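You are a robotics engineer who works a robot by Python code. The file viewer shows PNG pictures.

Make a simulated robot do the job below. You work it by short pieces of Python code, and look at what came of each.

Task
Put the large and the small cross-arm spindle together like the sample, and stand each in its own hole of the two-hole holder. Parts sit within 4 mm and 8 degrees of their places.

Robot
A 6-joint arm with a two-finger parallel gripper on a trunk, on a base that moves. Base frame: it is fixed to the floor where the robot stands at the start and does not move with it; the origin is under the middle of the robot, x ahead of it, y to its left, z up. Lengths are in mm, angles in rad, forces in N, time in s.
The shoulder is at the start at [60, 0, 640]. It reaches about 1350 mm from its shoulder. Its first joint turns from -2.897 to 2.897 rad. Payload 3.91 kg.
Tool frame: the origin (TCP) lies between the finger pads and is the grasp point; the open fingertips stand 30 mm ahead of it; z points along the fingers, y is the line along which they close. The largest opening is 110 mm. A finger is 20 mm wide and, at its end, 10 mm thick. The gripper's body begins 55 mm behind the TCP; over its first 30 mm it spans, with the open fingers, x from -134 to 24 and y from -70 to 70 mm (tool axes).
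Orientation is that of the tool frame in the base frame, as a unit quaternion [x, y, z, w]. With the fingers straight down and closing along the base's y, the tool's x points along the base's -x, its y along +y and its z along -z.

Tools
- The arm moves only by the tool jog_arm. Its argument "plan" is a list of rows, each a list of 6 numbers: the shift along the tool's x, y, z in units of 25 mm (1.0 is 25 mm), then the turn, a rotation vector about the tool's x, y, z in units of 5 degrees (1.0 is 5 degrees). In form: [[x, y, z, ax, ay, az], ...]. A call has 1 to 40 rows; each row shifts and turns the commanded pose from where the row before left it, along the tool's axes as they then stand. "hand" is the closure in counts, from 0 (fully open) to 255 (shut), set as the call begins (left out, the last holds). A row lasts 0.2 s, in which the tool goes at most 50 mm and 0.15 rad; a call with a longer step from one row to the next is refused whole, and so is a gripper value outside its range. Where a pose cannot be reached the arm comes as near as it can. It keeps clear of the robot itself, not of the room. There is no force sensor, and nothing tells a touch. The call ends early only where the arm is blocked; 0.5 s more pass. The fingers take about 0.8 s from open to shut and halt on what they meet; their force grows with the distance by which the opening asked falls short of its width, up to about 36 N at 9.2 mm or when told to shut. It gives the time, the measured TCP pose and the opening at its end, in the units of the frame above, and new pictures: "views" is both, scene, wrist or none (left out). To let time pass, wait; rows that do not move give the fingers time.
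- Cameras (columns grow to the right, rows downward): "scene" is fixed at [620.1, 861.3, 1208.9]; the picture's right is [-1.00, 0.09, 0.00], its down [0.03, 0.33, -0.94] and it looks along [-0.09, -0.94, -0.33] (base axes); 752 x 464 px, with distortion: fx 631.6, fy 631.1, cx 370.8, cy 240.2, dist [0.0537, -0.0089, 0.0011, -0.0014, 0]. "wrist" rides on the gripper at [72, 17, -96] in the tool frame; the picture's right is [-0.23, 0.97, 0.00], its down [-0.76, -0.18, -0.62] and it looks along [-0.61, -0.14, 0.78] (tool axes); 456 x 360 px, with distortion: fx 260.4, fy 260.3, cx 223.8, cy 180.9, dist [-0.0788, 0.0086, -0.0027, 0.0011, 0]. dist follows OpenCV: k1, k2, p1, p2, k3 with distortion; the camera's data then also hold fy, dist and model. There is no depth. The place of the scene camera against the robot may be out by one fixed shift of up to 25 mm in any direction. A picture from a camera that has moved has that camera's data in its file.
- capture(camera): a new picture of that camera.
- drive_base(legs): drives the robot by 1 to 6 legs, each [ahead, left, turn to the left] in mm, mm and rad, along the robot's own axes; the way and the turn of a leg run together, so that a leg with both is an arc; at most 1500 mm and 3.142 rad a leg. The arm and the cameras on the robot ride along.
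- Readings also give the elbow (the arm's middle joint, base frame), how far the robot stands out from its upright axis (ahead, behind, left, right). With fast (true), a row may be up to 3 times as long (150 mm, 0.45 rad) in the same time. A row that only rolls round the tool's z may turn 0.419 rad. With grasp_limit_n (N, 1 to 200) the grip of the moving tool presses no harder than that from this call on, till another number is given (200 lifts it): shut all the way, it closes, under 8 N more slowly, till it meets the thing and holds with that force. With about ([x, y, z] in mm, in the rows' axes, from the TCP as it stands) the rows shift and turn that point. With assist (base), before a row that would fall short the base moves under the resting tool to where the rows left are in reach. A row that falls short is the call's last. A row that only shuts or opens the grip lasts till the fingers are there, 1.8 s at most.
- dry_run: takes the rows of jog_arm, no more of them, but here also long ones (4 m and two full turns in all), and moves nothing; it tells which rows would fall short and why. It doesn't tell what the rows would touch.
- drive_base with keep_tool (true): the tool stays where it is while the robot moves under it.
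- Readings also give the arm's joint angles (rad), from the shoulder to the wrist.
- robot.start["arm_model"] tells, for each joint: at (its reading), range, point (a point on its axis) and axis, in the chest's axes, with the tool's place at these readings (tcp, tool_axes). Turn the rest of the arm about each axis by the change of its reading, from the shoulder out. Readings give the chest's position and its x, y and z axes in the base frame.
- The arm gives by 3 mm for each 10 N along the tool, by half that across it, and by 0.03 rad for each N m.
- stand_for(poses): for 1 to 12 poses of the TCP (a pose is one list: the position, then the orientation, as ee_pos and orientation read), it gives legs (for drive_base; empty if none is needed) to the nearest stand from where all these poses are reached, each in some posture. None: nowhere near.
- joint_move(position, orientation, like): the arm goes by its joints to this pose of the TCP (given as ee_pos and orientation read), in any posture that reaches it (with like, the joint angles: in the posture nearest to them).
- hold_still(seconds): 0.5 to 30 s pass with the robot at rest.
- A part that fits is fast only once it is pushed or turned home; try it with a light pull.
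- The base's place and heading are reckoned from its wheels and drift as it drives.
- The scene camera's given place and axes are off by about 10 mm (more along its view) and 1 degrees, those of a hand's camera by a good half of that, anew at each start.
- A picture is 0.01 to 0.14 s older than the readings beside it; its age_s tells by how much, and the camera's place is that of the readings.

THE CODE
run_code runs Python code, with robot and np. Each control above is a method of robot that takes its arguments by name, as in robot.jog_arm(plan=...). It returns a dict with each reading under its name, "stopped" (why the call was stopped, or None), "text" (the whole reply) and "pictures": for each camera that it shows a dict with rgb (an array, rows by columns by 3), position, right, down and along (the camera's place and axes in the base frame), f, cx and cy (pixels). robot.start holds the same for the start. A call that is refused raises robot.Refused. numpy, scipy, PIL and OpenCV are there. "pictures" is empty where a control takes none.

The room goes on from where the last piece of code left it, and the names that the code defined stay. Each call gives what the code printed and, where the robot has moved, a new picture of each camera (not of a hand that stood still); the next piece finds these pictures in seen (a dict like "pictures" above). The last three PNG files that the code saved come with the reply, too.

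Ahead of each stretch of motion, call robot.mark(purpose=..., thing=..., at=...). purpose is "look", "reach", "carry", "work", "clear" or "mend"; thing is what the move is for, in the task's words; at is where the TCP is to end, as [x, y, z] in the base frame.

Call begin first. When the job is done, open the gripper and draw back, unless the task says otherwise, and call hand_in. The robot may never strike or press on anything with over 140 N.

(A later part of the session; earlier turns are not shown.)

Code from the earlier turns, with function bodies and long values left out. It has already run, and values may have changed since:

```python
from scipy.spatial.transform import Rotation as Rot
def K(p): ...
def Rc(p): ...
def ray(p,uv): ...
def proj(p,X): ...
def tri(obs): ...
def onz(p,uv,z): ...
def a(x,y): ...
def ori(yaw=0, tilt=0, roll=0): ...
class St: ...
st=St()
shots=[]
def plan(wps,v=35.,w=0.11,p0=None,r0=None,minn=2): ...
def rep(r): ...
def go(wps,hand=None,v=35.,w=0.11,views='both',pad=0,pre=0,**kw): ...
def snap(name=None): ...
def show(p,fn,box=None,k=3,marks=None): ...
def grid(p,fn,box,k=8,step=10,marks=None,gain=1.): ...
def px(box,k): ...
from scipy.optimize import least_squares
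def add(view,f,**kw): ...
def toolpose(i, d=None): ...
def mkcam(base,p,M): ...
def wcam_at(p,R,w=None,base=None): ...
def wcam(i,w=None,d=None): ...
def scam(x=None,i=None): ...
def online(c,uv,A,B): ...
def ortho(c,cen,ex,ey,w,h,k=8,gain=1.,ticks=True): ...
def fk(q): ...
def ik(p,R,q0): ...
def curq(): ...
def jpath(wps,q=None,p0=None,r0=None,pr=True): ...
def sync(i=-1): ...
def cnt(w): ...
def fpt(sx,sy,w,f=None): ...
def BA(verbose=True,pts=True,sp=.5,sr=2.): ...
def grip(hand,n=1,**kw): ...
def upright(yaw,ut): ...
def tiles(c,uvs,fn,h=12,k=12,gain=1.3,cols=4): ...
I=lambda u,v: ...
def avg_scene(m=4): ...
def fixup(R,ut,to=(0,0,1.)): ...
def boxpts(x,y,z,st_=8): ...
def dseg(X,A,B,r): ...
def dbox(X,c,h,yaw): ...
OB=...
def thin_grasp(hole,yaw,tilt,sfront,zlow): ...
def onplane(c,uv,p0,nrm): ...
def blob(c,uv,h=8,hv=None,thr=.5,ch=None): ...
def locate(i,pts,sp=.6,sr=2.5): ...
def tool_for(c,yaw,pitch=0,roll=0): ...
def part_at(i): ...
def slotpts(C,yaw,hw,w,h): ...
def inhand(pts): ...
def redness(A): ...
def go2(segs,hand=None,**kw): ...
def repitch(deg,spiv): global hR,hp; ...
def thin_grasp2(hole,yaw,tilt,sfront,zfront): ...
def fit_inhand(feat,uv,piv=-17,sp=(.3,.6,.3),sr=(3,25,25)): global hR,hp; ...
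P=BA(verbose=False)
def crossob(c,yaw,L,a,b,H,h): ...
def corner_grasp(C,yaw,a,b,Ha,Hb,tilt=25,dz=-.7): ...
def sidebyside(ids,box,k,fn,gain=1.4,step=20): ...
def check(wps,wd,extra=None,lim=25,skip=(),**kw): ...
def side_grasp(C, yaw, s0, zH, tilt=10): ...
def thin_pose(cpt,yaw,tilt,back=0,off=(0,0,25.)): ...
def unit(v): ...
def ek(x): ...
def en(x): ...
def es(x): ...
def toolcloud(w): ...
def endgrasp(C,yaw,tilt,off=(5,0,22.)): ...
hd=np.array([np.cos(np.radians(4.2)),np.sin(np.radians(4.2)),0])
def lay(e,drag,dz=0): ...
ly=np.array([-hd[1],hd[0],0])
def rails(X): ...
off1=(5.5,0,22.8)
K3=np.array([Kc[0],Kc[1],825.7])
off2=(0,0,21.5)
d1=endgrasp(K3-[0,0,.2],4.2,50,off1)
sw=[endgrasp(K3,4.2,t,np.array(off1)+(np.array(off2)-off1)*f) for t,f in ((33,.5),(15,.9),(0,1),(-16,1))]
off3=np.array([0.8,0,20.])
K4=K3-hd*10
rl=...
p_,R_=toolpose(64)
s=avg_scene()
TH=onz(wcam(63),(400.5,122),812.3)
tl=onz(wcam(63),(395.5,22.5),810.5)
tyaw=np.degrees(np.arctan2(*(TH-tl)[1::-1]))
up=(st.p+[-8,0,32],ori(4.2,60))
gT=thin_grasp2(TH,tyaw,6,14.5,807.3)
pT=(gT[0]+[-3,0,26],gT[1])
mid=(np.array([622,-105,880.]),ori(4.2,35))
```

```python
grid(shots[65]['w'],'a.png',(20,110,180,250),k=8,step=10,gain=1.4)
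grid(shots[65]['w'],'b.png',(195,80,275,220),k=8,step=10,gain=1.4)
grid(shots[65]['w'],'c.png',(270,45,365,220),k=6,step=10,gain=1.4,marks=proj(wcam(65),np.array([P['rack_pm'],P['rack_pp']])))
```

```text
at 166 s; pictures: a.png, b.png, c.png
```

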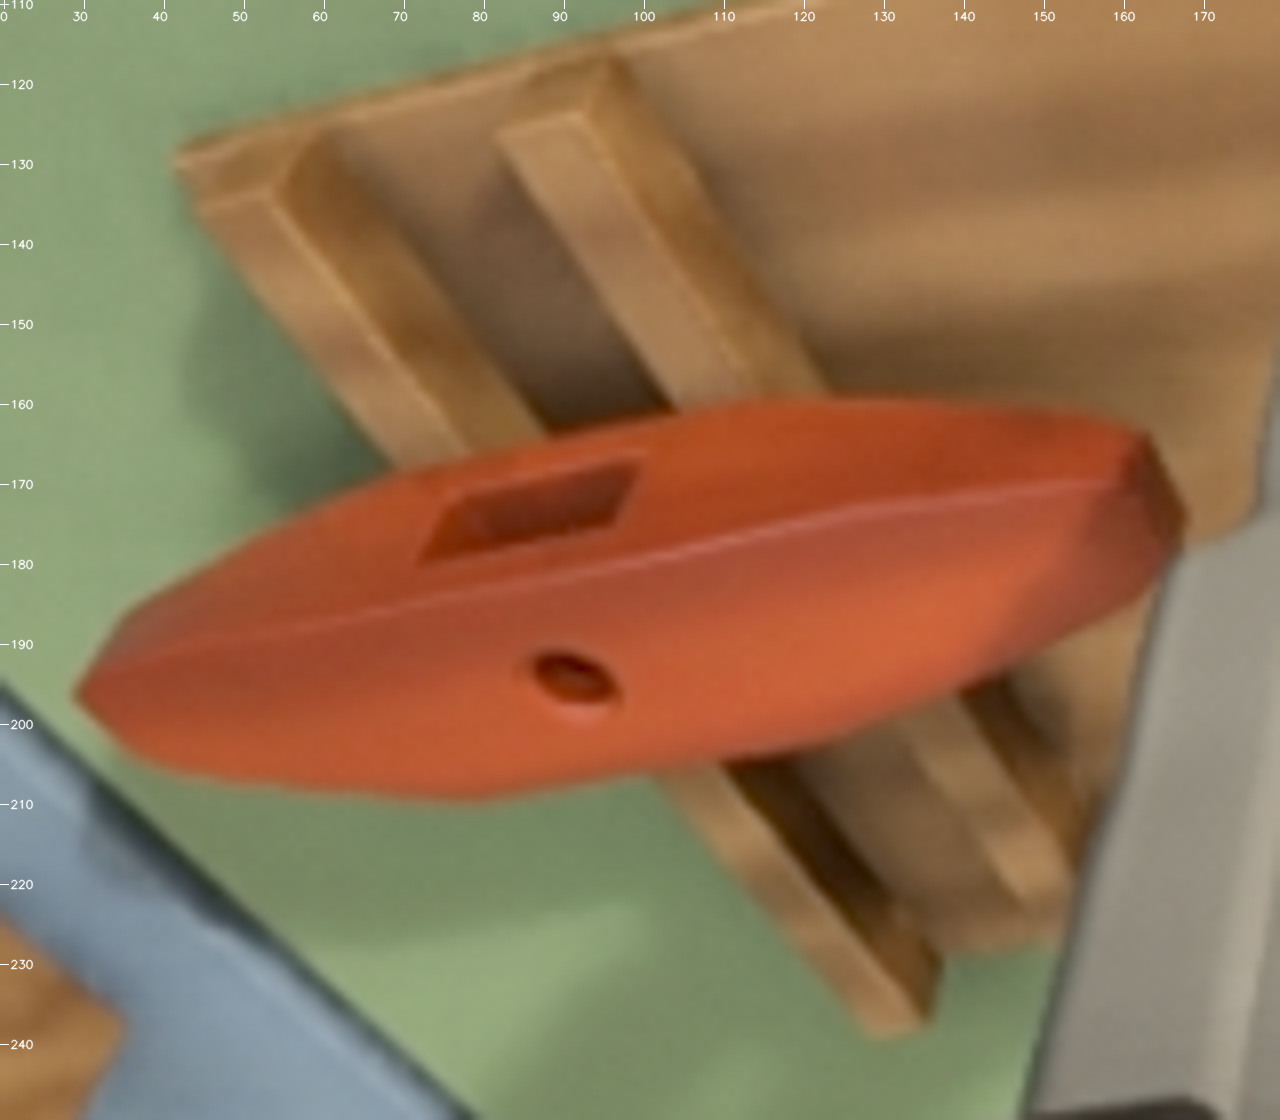

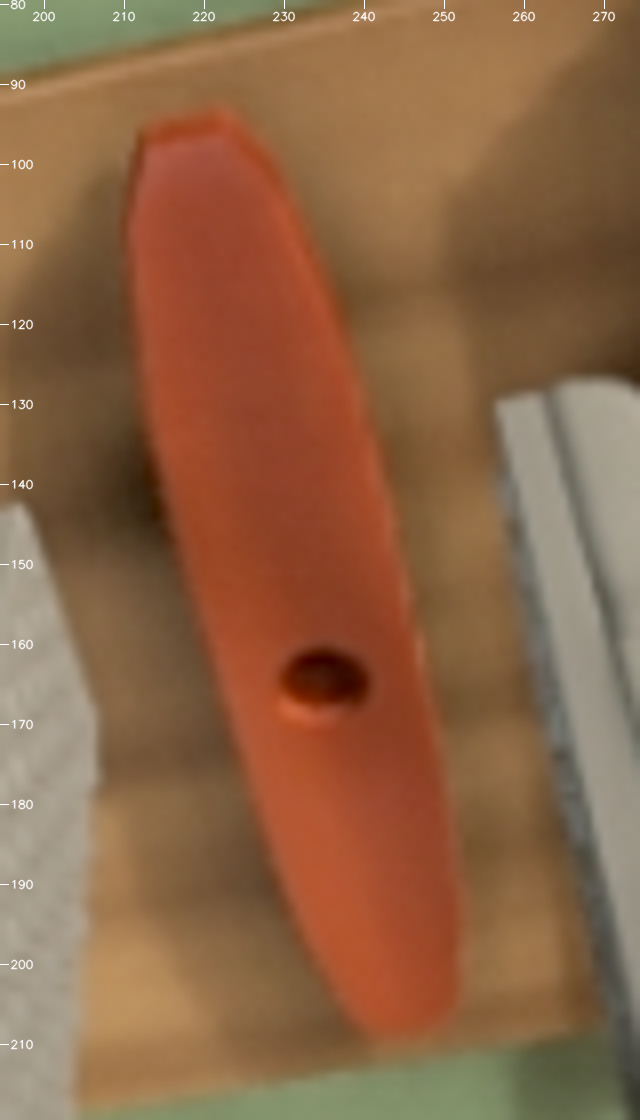

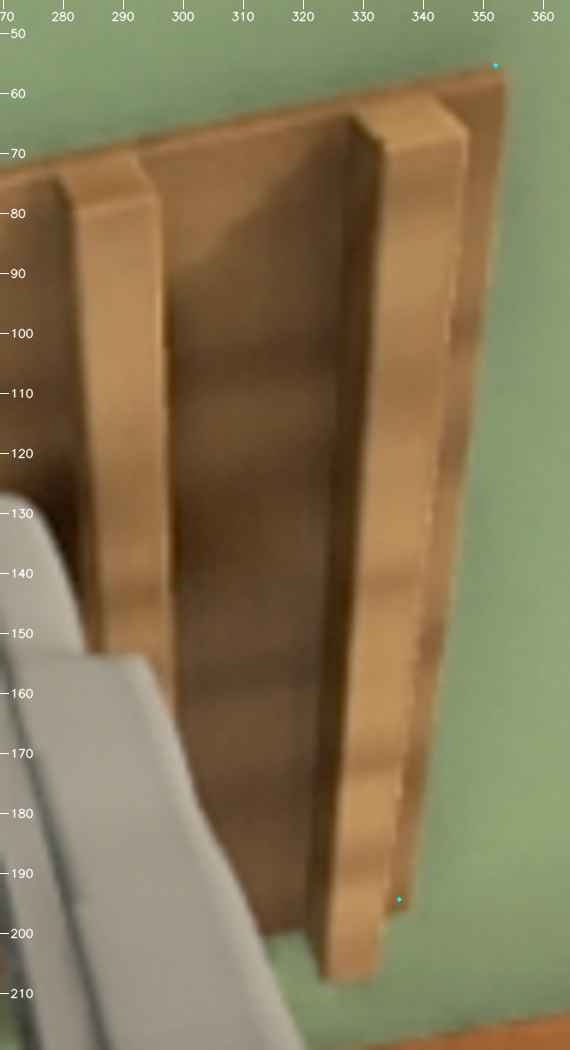

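```python
locate(65,{'rail_a':(43.8,135.6),'rail_b':(81.5,126.0),'rack_mm':(42.3,127.8),'rack_pm':(352,55.2),'rack_pp':(336.8,195.3)},sp=.8)
c=wcam(65)
TH=onz(c,(234.7,165.2),812.3);tl=onz(c,(217.6,96.8),810.2);ns=onz(c,(244.6,209.2),810.2);tyaw=np.degrees(np.arctan2(*(ns-tl)[1::-1]));print(TH,tl,ns,(tl+ns)/2,tyaw,np.linalg.norm(ns-tl))
def ek(x):
    C=np.array([x[0],x[1],x[3]]);Rz=Rot.from_euler('z',x[2],degrees=True)
    S=proj(c,np.array(slotpts(C,x[2],12,18.3,9)))
    Uo=np.array([(77.2,171.3),(71.3,180.2),(101,166.3),(96.2,175.3)])
    return np.r_[(S-Uo).ravel()/.5,(proj(c,np.array([C+[0,0,9.65]]))[0]-(91.0,195.3))/.4,(proj(c,np.array([C+Rz.apply([-4.2,-51.6,2.5]),C+Rz.apply([-4.2,51.6,-2.5]),C+Rz.apply([4.2,51.6,-2.5])]))-[(28.7,196.2),(163,163.5),(167.8,174.2)]).ravel()/1.,(x[3]-823.65)/.2]
so=least_squares(ek,[655,-144,4.2,823.65]);print(so.x,ek(so.x).round(1));KC=np.array([so.x[0],so.x[1],823.65]);Kyaw=so.x[2]
print(onz(c,(163,163.5),821.1),onz(c,(167.8,174.2),821.1),onz(c,(28.7,196.2),826.1))
```

```text
locate 65 [ 0.06  0.04 -0.2  -1.22  2.51 -1.84] res [ 0.2  0.3  0.  -0.1 -0.3 -0.2  0.3  0.2 -0.3 -0.5]
[661.8  -47.03 812.3 ] [610.03 -50.9  810.2 ] [714.1  -44.41 810.2 ] [662.07 -47.65 810.2 ] 3.5679098909503257 104.27583453260964
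[ 653.71 -144.19    4.01  823.67] [-0.8 -0.7  1.1 -0.3 -1.5 -0.4 -0.3 -0.2  0.7  0.7  1.1 -0.4  0.2  1.5 -0.  -0.   0.1]
[644.7  -92.78 821.1 ] [654.4  -92.44 821.1 ] [ 653.48 -197.18  826.1 ]
at 166 s; pictures: none, as the robot has not moved
```

```python
sync(65)
TH=np.array([661.9,-47.3,812.3]);tyaw=3.6
gT=thin_grasp2(TH,tyaw,6,14.5,807.2)
go([gT],v=10,w=.05,views='none')
grip(255,grasp_limit_n=200);snap()
p_,R_=toolpose(66);print(p_+R_.apply([10,0,29.3]),p_+R_.apply([-10,0,29.3]))
hp=R_.inv().apply(TH-[0,0,4.15]-p_);hR=R_.inv()*Rot.from_euler('z',tyaw,degrees=True);print(hp)
F=np.array([[0,0,4.15],[52,0,2.1],[-52,0,2.1]])
grid(shots[66]['w'],'a.png',(170,60,300,260),k=5,step=10,gain=1.4,marks=inhand(F))
s=avg_scene(); grid(s,'b.png',(230,250,330,330),k=9,step=10,gain=1.2)
```

```text
t 167.3 ee [634.9 -48.2 835.5] err [0.47 0.83 0.01] rot err deg [ 0.03 -0.42  0.42] width 30.0 stopped None j [0.091, -0.016, 0.0, 2.028, 0.021, 1.016, -0.171]
t 167.8 ee [634.7 -48.3 835.4] err [ 0.27  0.73 -0.09] rot err deg [ 0.03 -0.42  0.42] width 17.1 stopped None j [0.093, -0.016, 0.0, 2.028, 0.021, 1.016, -0.171]
shot 66
[627.73 -49.37 805.22] [647.56 -47.98 807.46]
[-24.34  -0.32  30.23]
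at 168 s; pictures: scene, wrist, a.png, b.png
```

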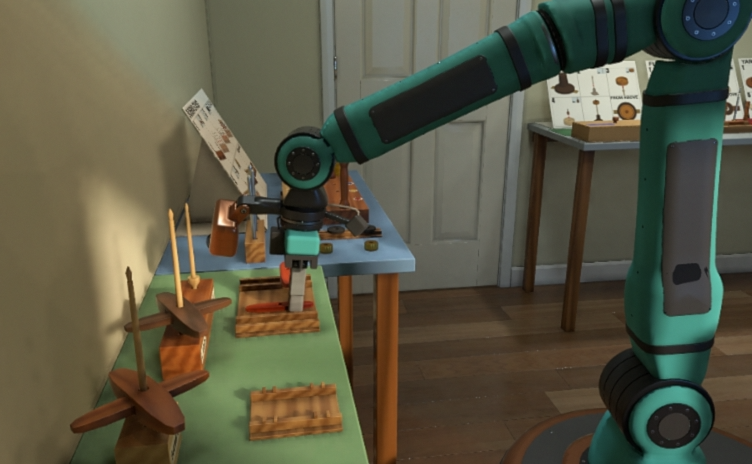

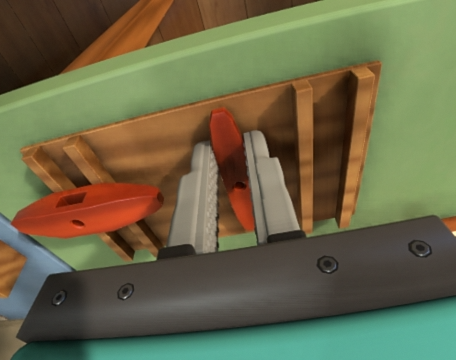

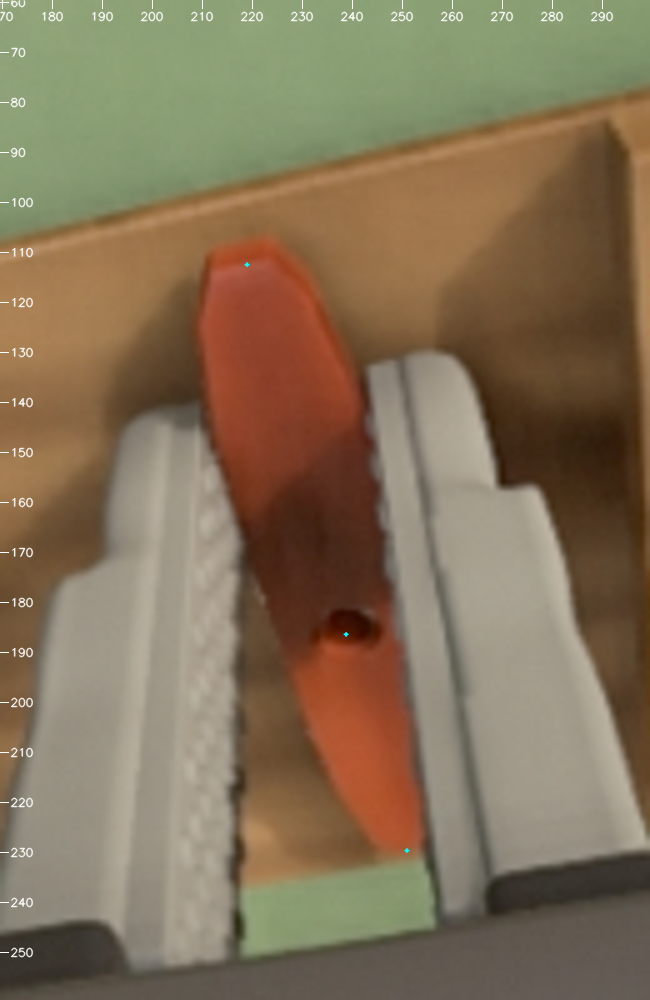

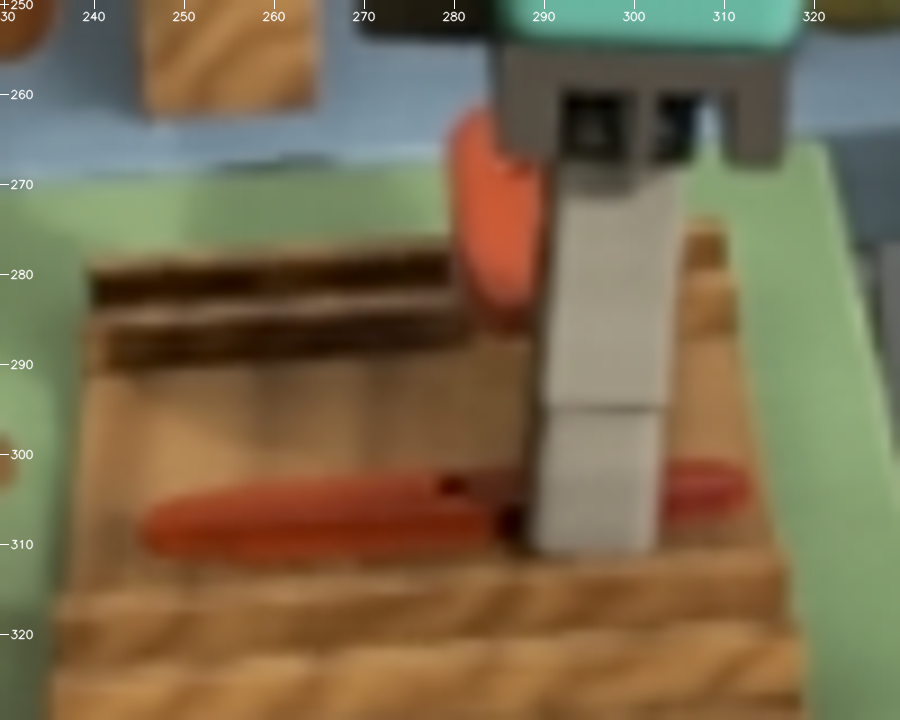

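```python
hp[1]=0;hR=Rot.from_euler('z',0)*(ori(0,6.4).inv())
Kyaw=4.2;kh=np.array([np.cos(np.radians(Kyaw)),np.sin(np.radians(Kyaw)),0])
def ins(s,dz=-.4,dy=0,yaw=None,pitch=0): return tool_for(KC-kh*s+ly*dy+[0,0,dz],Kyaw if yaw is None else yaw,pitch)
wps=[tool_for(TH+[-6,-1,14],tyaw),tool_for([610,-80,840],4),tool_for(KC-kh*76+[0,6,9],4.2),ins(69)]
held=hp+hR.apply(boxpts((-52,52),(-8,8),(-4,4),4))
check(wps,17.1,extra=held,skip=('redthin',),v=20)
robot.mark(purpose='carry',thing='small thin arm to the slot of the small thick arm',at=[float(x) for x in wps[-1][0]])
go(wps,v=18,w=.06);snap()
print(part_at(67))
c=wcam(67)
grid(shots[67]['w'],'a.png',(170,90,330,270),k=6,step=10,gain=1.5,marks=np.vstack([inhand(F),proj(c,np.array(slotpts(KC,Kyaw,12,18.3,9)+[KC+[0,0,9.65],P['rail_a'],P['rail_b'],P['rack_mm']]))]))
s=avg_scene(8);pc_=part_at(67)[0];Rp=toolpose(67)[1]*hR
grid(s,'b.png',(265,240,375,300),k=10,step=10,gain=1.2,marks=proj(s,np.vstack([pc_+Rp.apply([[52,0,0],[-52,0,0],[0,0,4.15]]),KC+[0,0,9.65]])))
```

```text
11 rows {('fing', 'table'): (11.9, 0), ('fing', 'rack'): (8.4, 0), ('fing', 'redpair'): (20.8, 2), ('prot', 'Sstand'): (23.0, 0), ('held', 'table'): (11.2, 0), ('held', 'rack'): (5.4, 10), ('held', 'redpair'): (1.4, 6)}
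t 170.6 ee [ 558.4 -150.2  850.2] err [ 0.99  1.06 -0.37] rot err deg [ 0.2  -0.02  0.4 ] width 17.1 stopped None j [0.314, -0.115, 0.0, 2.101, 0.054, 1.052, -0.415]
shot 67
(array([ 585.59, -148.96,  823.07]), array([4.55, 0.04, 0.2 ]))
at 171 s; pictures: scene, wrist, a.png, b.png
```

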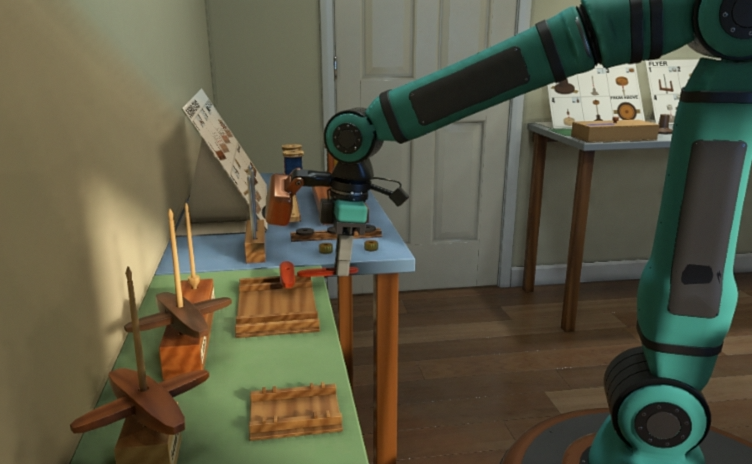

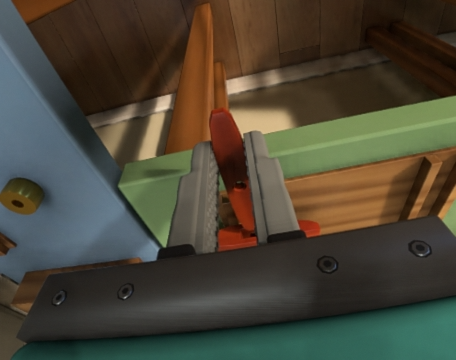

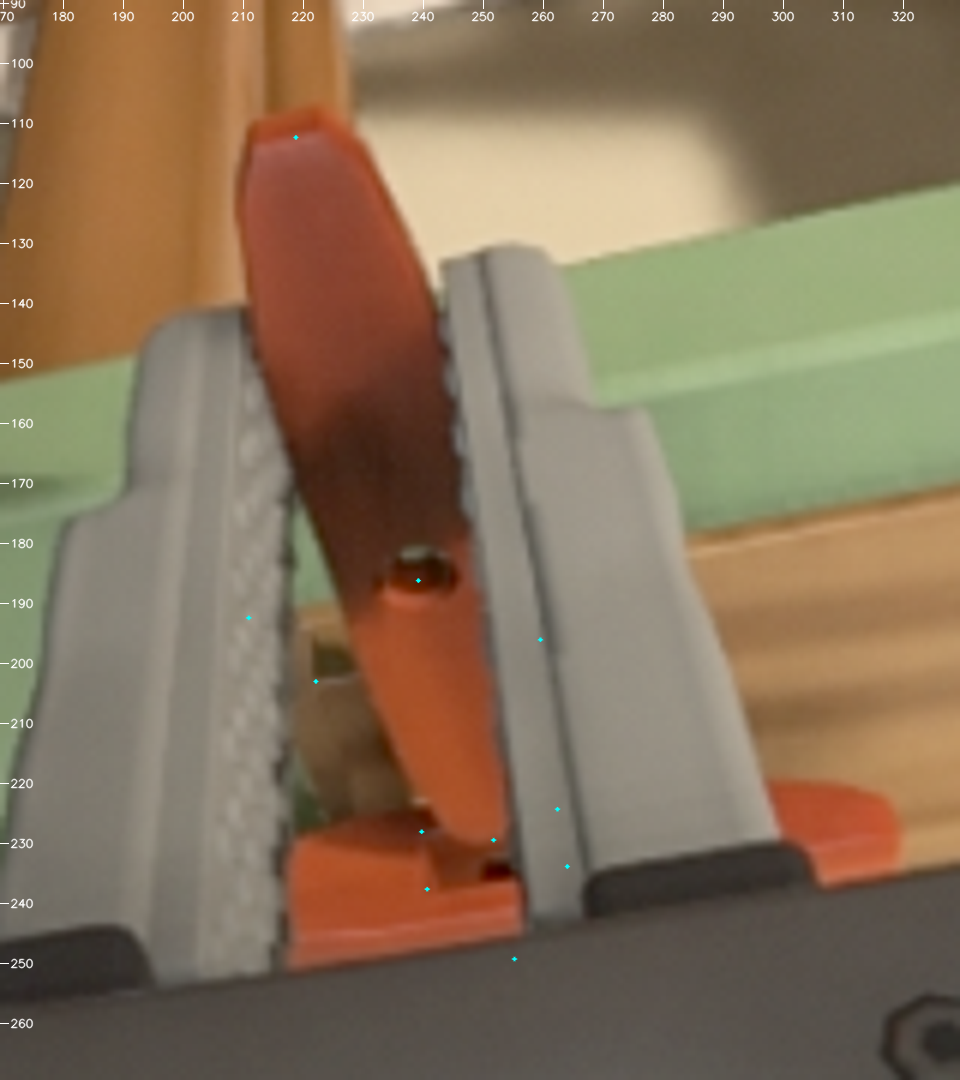

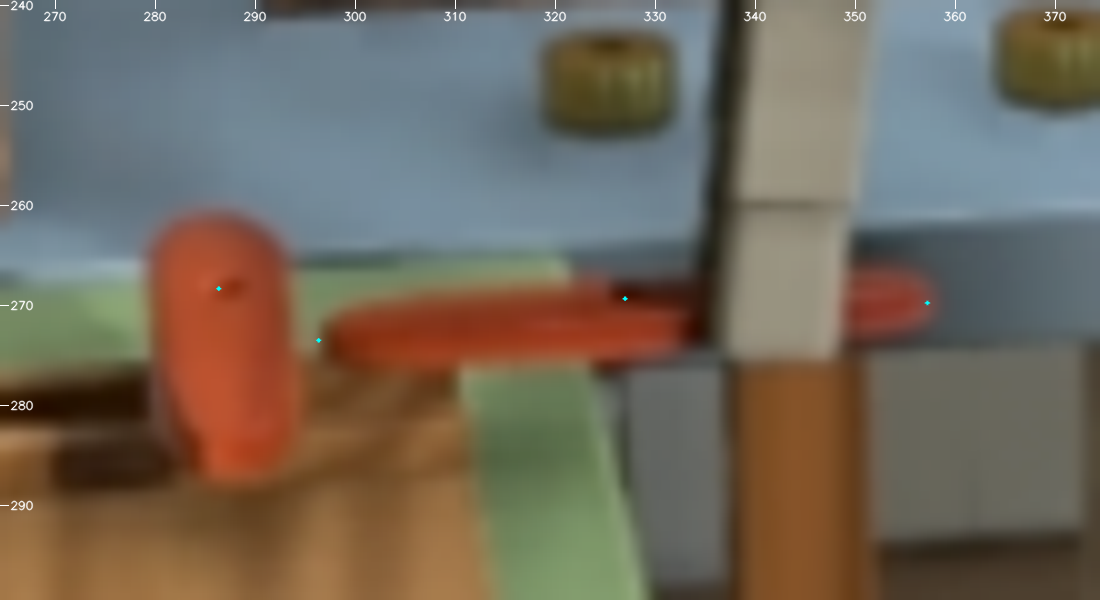

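```python
hp[1]=-.3
robot.mark(purpose='work',thing='slide the small thin arm through the small thick arm',at=[float(x) for x in ins(0)[0]])
go([ins(34,dz=-.3,dy=-.1,yaw=3.95)],v=7);snap()
def look(i,box=(255,245,365,295)):
    print(part_at(i));c=wcam(i)
    grid(shots[i]['w'],'a.png',(130,130,350,260),k=5,step=10,gain=1.5,marks=np.vstack([inhand(F),proj(c,np.array(slotpts(KC,Kyaw,12,18.3,9)+[KC+[0,0,9.65],P['rail_a'],P['rail_b'],P['rack_mm'],KC+ly*51.6-kh*4.2+[0,0,2.5],KC-ly*51.6-kh*4.2+[0,0,2.5]]))]))
    s=avg_scene(8);pc_=part_at(i)[0];Rp=toolpose(i)[1]*hR
    grid(s,'b.png',box,k=10,step=10,gain=1.2,marks=proj(s,np.vstack([pc_+Rp.apply([[52,0,0],[-52,0,0],[0,0,4.15]]),KC+[0,0,9.65]])))
look(68)
```

```text
t 172.9 ee [ 592.5 -148.9  851.6] err [ 0.21 -0.52  0.93] rot err deg [ 0.14 -0.36 -0.04] width 17.1 stopped None j [0.288, -0.065, 0.0, 2.049, 0.051, 1.044, -0.38]
shot 68
(array([ 619.66, -147.23,  824.09]), array([3.96, 0.34, 0.13]))
at 173 s; pictures: scene, wrist, a.png, b.png
```

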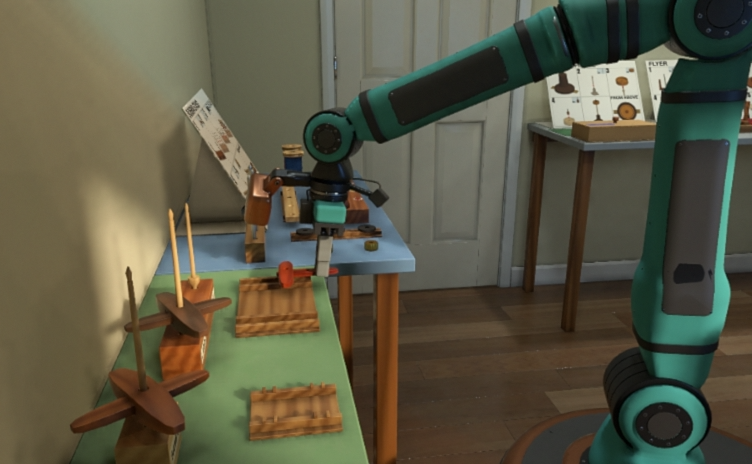

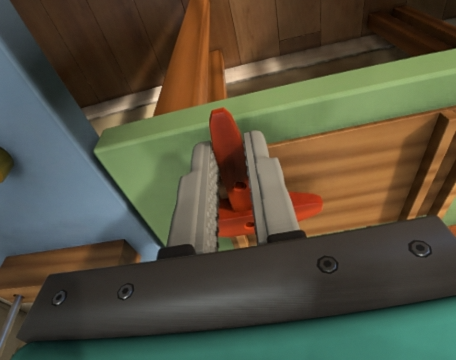

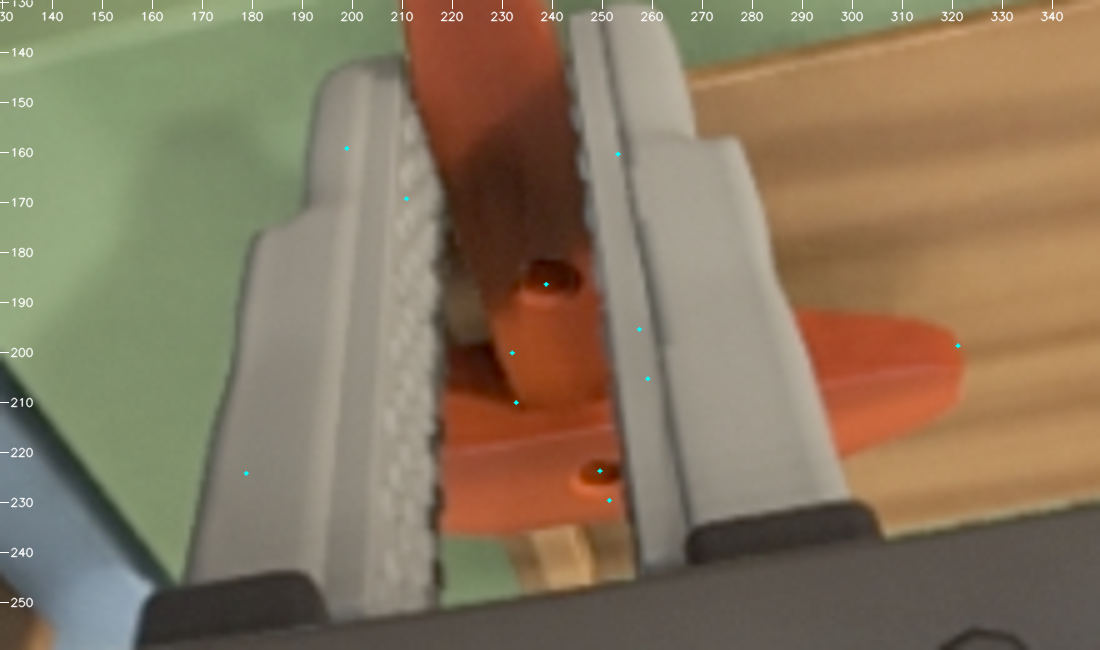

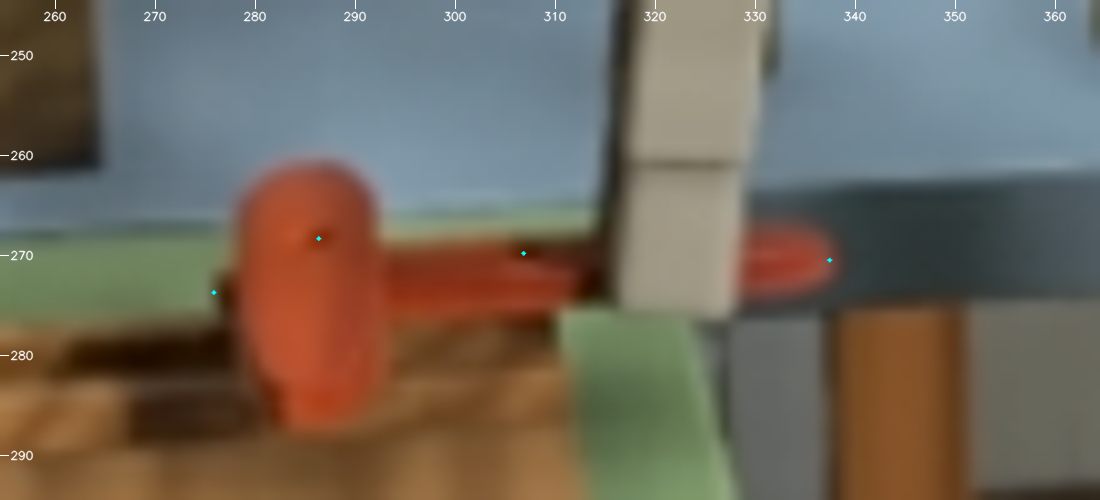

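```python
go([ins(32.5,dz=-1.3,dy=0,yaw=4.05,pitch=-.3),ins(14,dz=-1.5,dy=.1,yaw=4.1,pitch=-.3)],v=4.5);snap();look(69)
```

```text
t 174.7 ee [ 612.8 -145.4  849.2] err [ 0.43  1.38 -0.42] rot err deg [ 0.34 -0.2   0.39] width 17.1 stopped None j [0.274, -0.03, 0.0, 2.014, 0.049, 1.054, -0.374]
shot 69
(array([ 639.98, -144.29,  822.49]), array([ 4.54, -0.13,  0.33]))
at 175 s; pictures: scene, wrist, a.png, b.png
```

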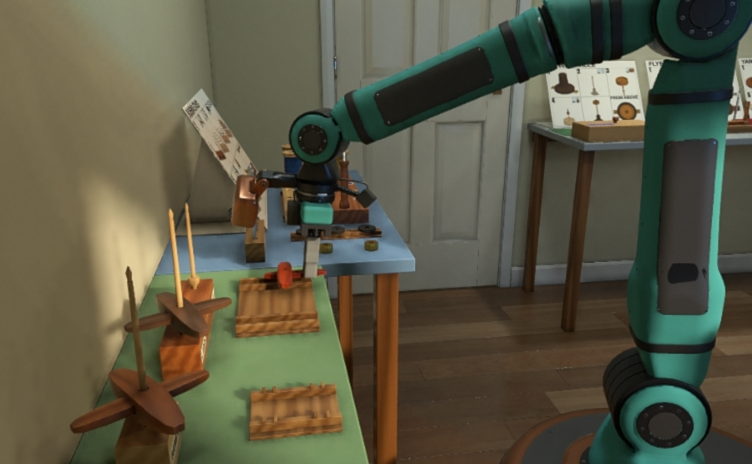

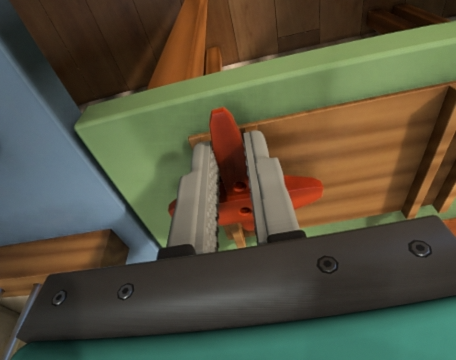

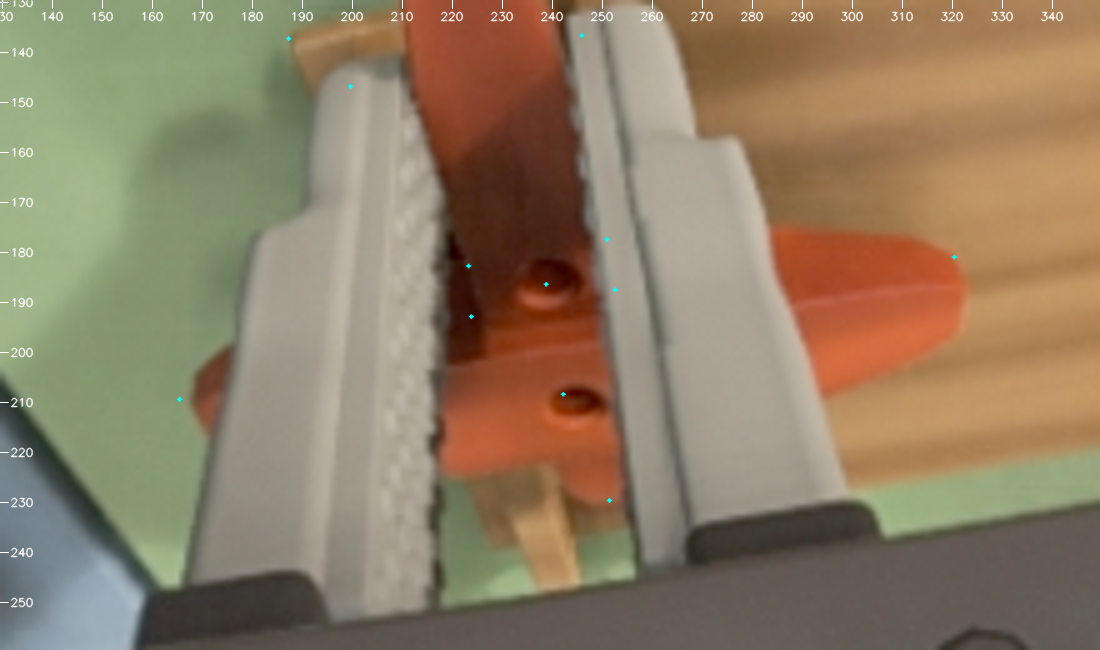

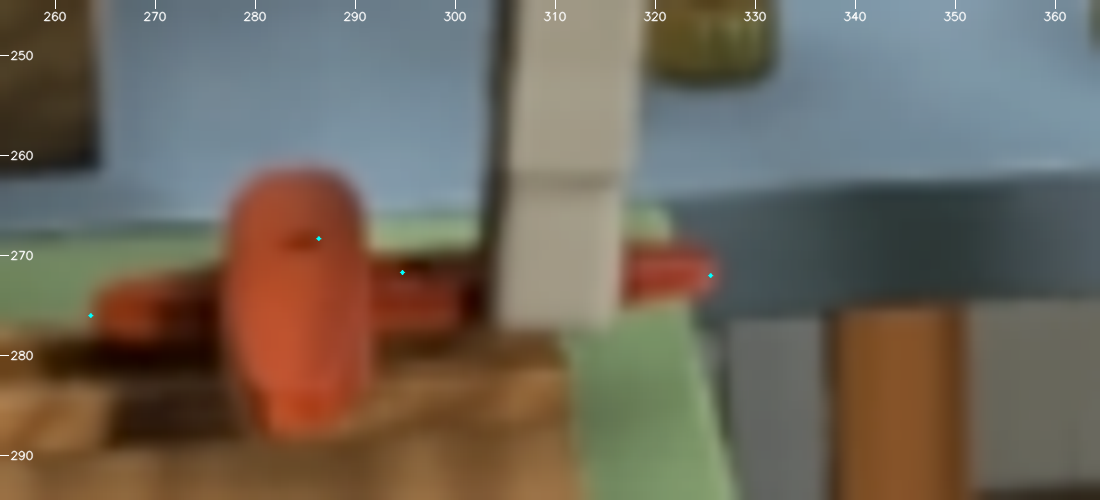

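```python
ct=wcam_at(np.zeros(3),Rot.identity())
def inpart(uv,z): 
    X=onplane(ct,uv,hp+hR.apply([0,0,z]),hR.apply([0,0,1]));return hR.inv().apply(X-hp)
a=inpart((238.9,185.8),4.15);b=inpart((244.3,210.0),9.9);print(a,b);rem=b[0]-a[0]
s1=14-rem+.3
go([ins(s1,dz=-1.5,dy=.1,yaw=4.1,pitch=-.3)],v=4);snap();print(part_at(70))
grid(shots[70]['w'],'a.png',(200,160,280,240),k=11,step=10,gain=1.6,marks=inhand(np.array([a+[0,0,5.6],a+[12,0,5.6],a+[-12,0,5.6]])))
s=avg_scene(8);grid(s,'b.png',(240,245,330,295),k=12,step=10,gain=1.2)
```

```text
[-0.46  0.18  4.15] [16.91 -0.02  9.9 ]
t 176.5 ee [ 630.4 -145.4  850.9] err [1.   0.13 1.28] rot err deg [ 0.34 -0.08  0.39] width 17.1 stopped None j [0.264, -0.003, 0.0, 1.984, 0.047, 1.058, -0.361]
shot 70
(array([ 657.32, -143.2 ,  824.28]), array([ 4.53, -0.15,  0.25]))
at 177 s; pictures: scene, wrist, a.png, b.png
```

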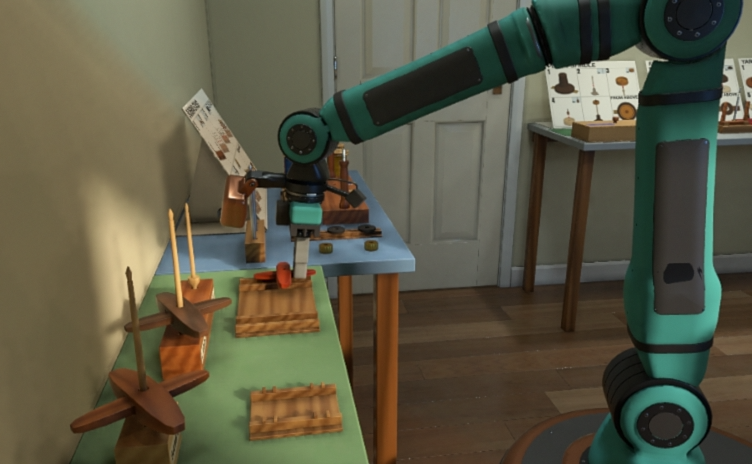

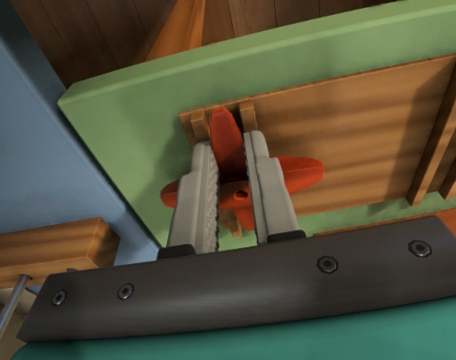

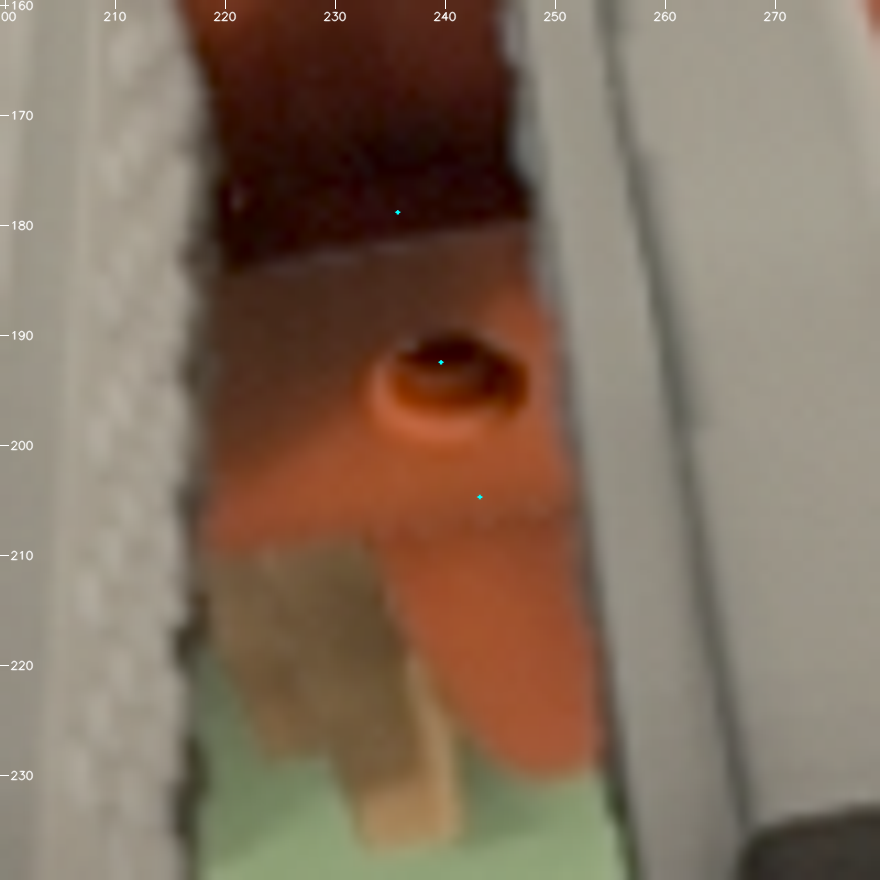

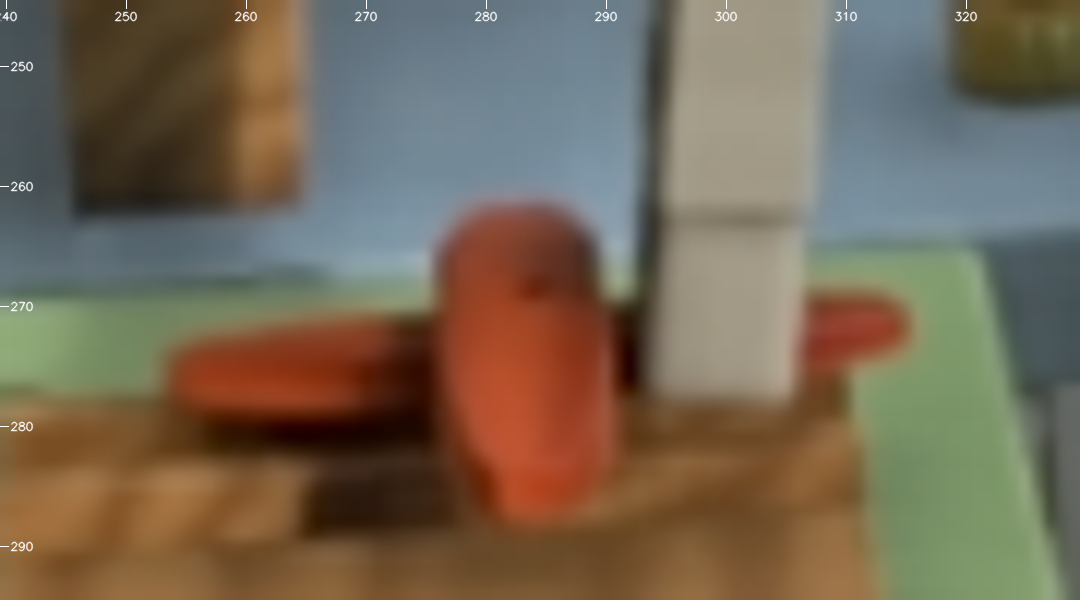

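```python
print(inpart((240.2,194.7),9.75)-a)
s1-=2.2
go([ins(s1,dz=-1.6,dy=.1,yaw=4.1,pitch=-.3)],v=2);snap();print(part_at(71))
grid(shots[71]['w'],'a.png',(200,160,280,240),k=11,step=10,gain=1.6,marks=inhand(np.array([a+[0,0,5.6],a+[12,0,5.6],a+[-12,0,5.6]])))
s=avg_scene(8);grid(s,'b.png',(240,245,330,295),k=12,step=10,gain=1.2)
```

```text
[ 2.12 -0.03  5.6 ]
t 177.2 ee [ 631.2 -144.7  850.2] err [-0.39  0.67  0.68] rot err deg [ 0.34 -0.08  0.39] width 17.1 stopped None j [0.262, 0.0, 0.0, 1.983, 0.047, 1.056, -0.361]
shot 71
(array([ 658.8 , -142.71,  823.16]), array([ 4.46, -0.2 ,  0.3 ]))
at 177 s; pictures: scene, wrist, a.png, b.png
```

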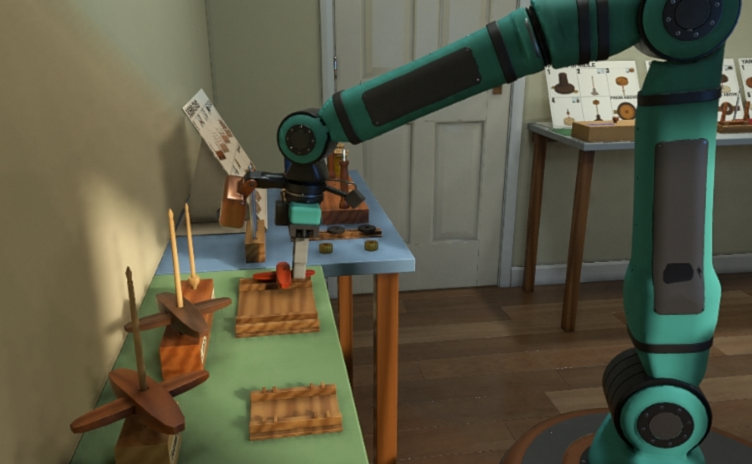

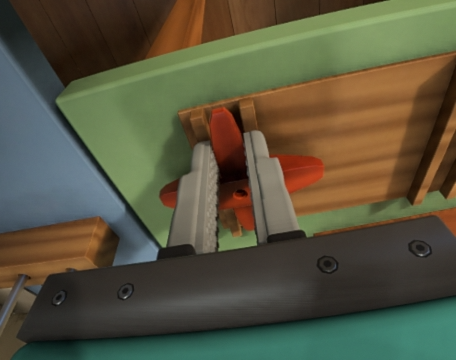

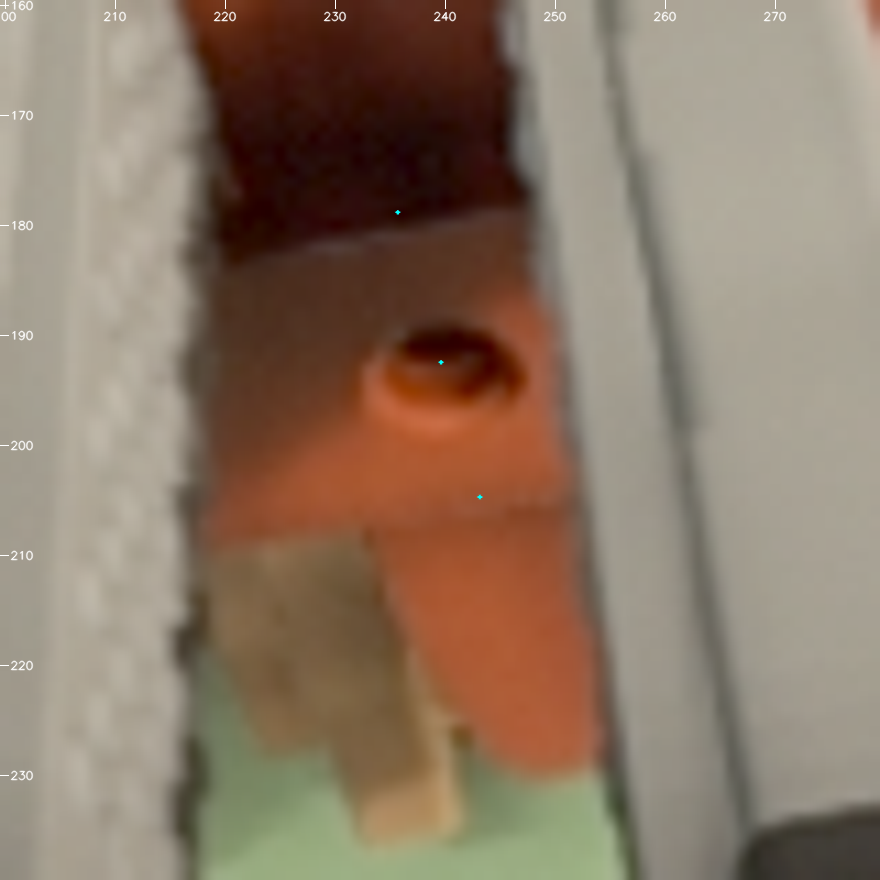

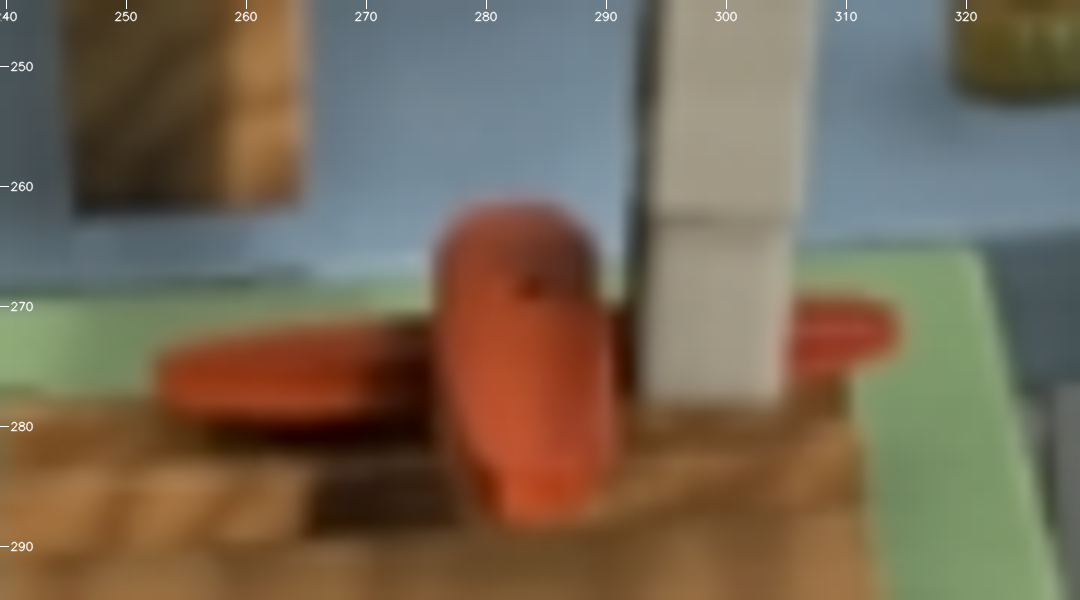

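```python
s1-=.9
go([ins(s1,dz=-1.55,dy=.1,yaw=4.1,pitch=-.3)],v=2);snap();print(part_at(72))
grid(shots[72]['w'],'a.png',(200,160,280,240),k=11,step=10,gain=1.6,marks=inhand(np.array([a+[0,0,5.8],a+[12,0,5.8],a+[-12,0,5.8]])))
s=avg_scene(8);grid(s,'b.png',(240,245,330,295),k=12,step=10,gain=1.2)
```

```text
t 178.0 ee [ 634.1 -143.6  849.4] err [ 1.61  1.7  -0.17] rot err deg [ 0.34 -0.08  0.39] width 17.1 stopped None j [0.262, 0.002, 0.0, 1.979, 0.047, 1.058, -0.36]
shot 72
(array([ 661.04, -141.92,  822.3 ]), array([ 4.47, -0.17,  0.29]))
at 178 s; pictures: scene, wrist, a.png, b.png
```

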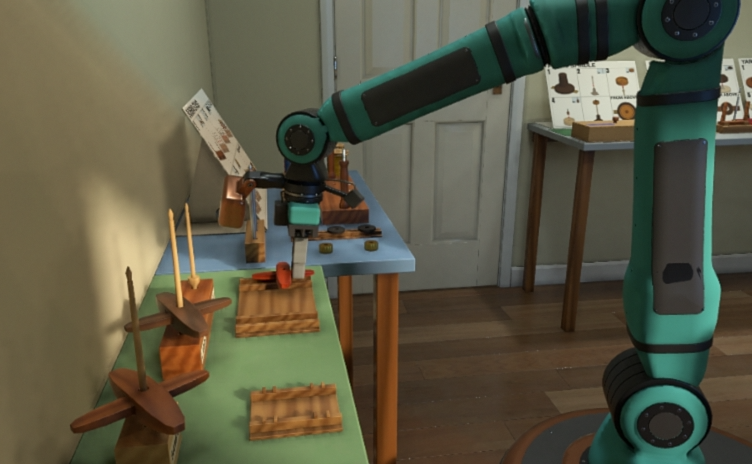

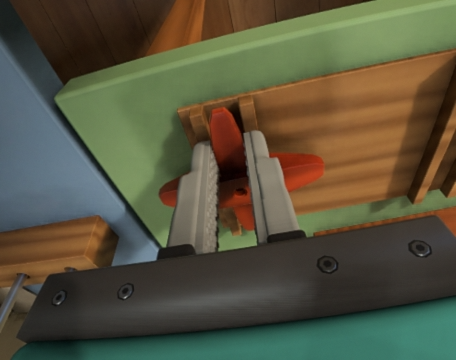

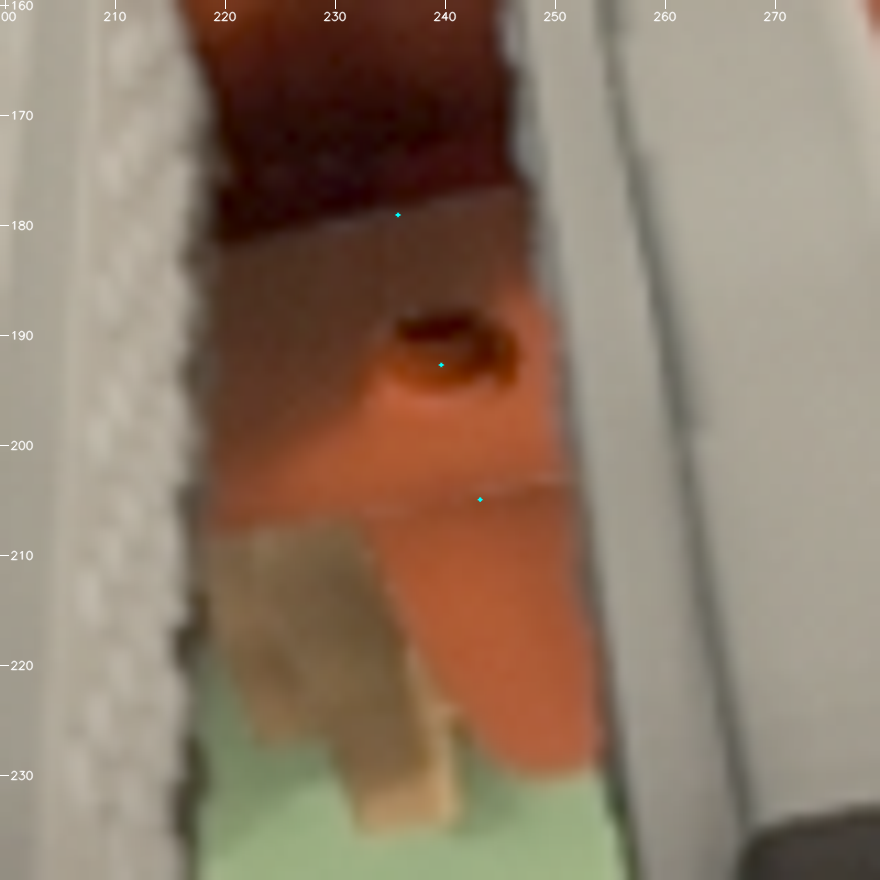

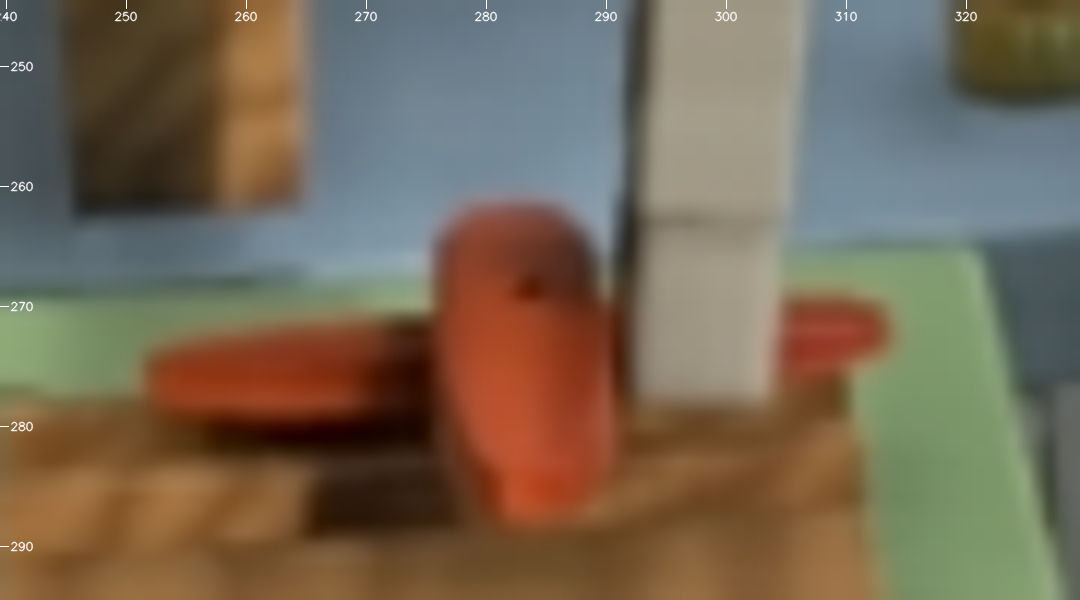

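```python
sync(72)
KC2=part_at(72)[0]-kh*1.1;KC2[2]=823.65;KC2[1]-=.5;print(KC2)
OB['redpair']=crossob(KC2,4.2,52,12,8.8,9.7,4.2);OB.pop('redthin',None)
for hy in (-85.8,94.2):
    gS=side_grasp(KC2,hy,10.9,816.2,10);pS=(gS[0]+[0,0,30],gS[1])
    up=(st.p+[-4,0,32],st.R)
    if hy<0: mids=[(np.array([622,-128,900.]),ori(-25,3)),(np.array([632,-140,900.]),ori(-68,-5))]
    else: mids=[(np.array([622,-150,900.]),ori(30,3)),(np.array([640,-135,900.]),ori(75,-5))]
    check([up]+mids+[pS,gS],38,lim=35);jpath([up]+mids+[pS,gS])
```

```text
[ 659.94 -142.5   823.65]
19 rows {('fing', 'table'): (11.5, 18), ('fing', 'rack'): (0.4, 18), ('fing', 'redpair'): (2.7, 18), ('prot', 'pins'): (3.3, 15), ('brk', 'pins'): (25.6, 16)}
19 end [0.33 0.12 1.86 0.17 1.23 1.11] min [ 0.22 -0.03  1.82 -0.01  1.06 -0.36] max [0.33 0.12 1.98 0.17 1.31 1.11] step [0.02 0.03 0.02 0.03 0.03 0.12]
19 rows {('fing', 'table'): (11.5, 18), ('fing', 'rack'): (0.8, 18), ('fing', 'redpair'): (2.7, 18), ('prot', 'Sstand'): (31.3, 10)}
19 end [ 0.14  0.06  1.93 -0.19  1.12 -1.7 ] min [ 0.14 -0.02  1.86 -0.19  1.06 -1.71] max [ 0.27  0.06  1.98  0.05  1.26 -0.36] step [0.02 0.01 0.03 0.03 0.04 0.11]
at 178 s; pictures: none, as the robot has not moved
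```

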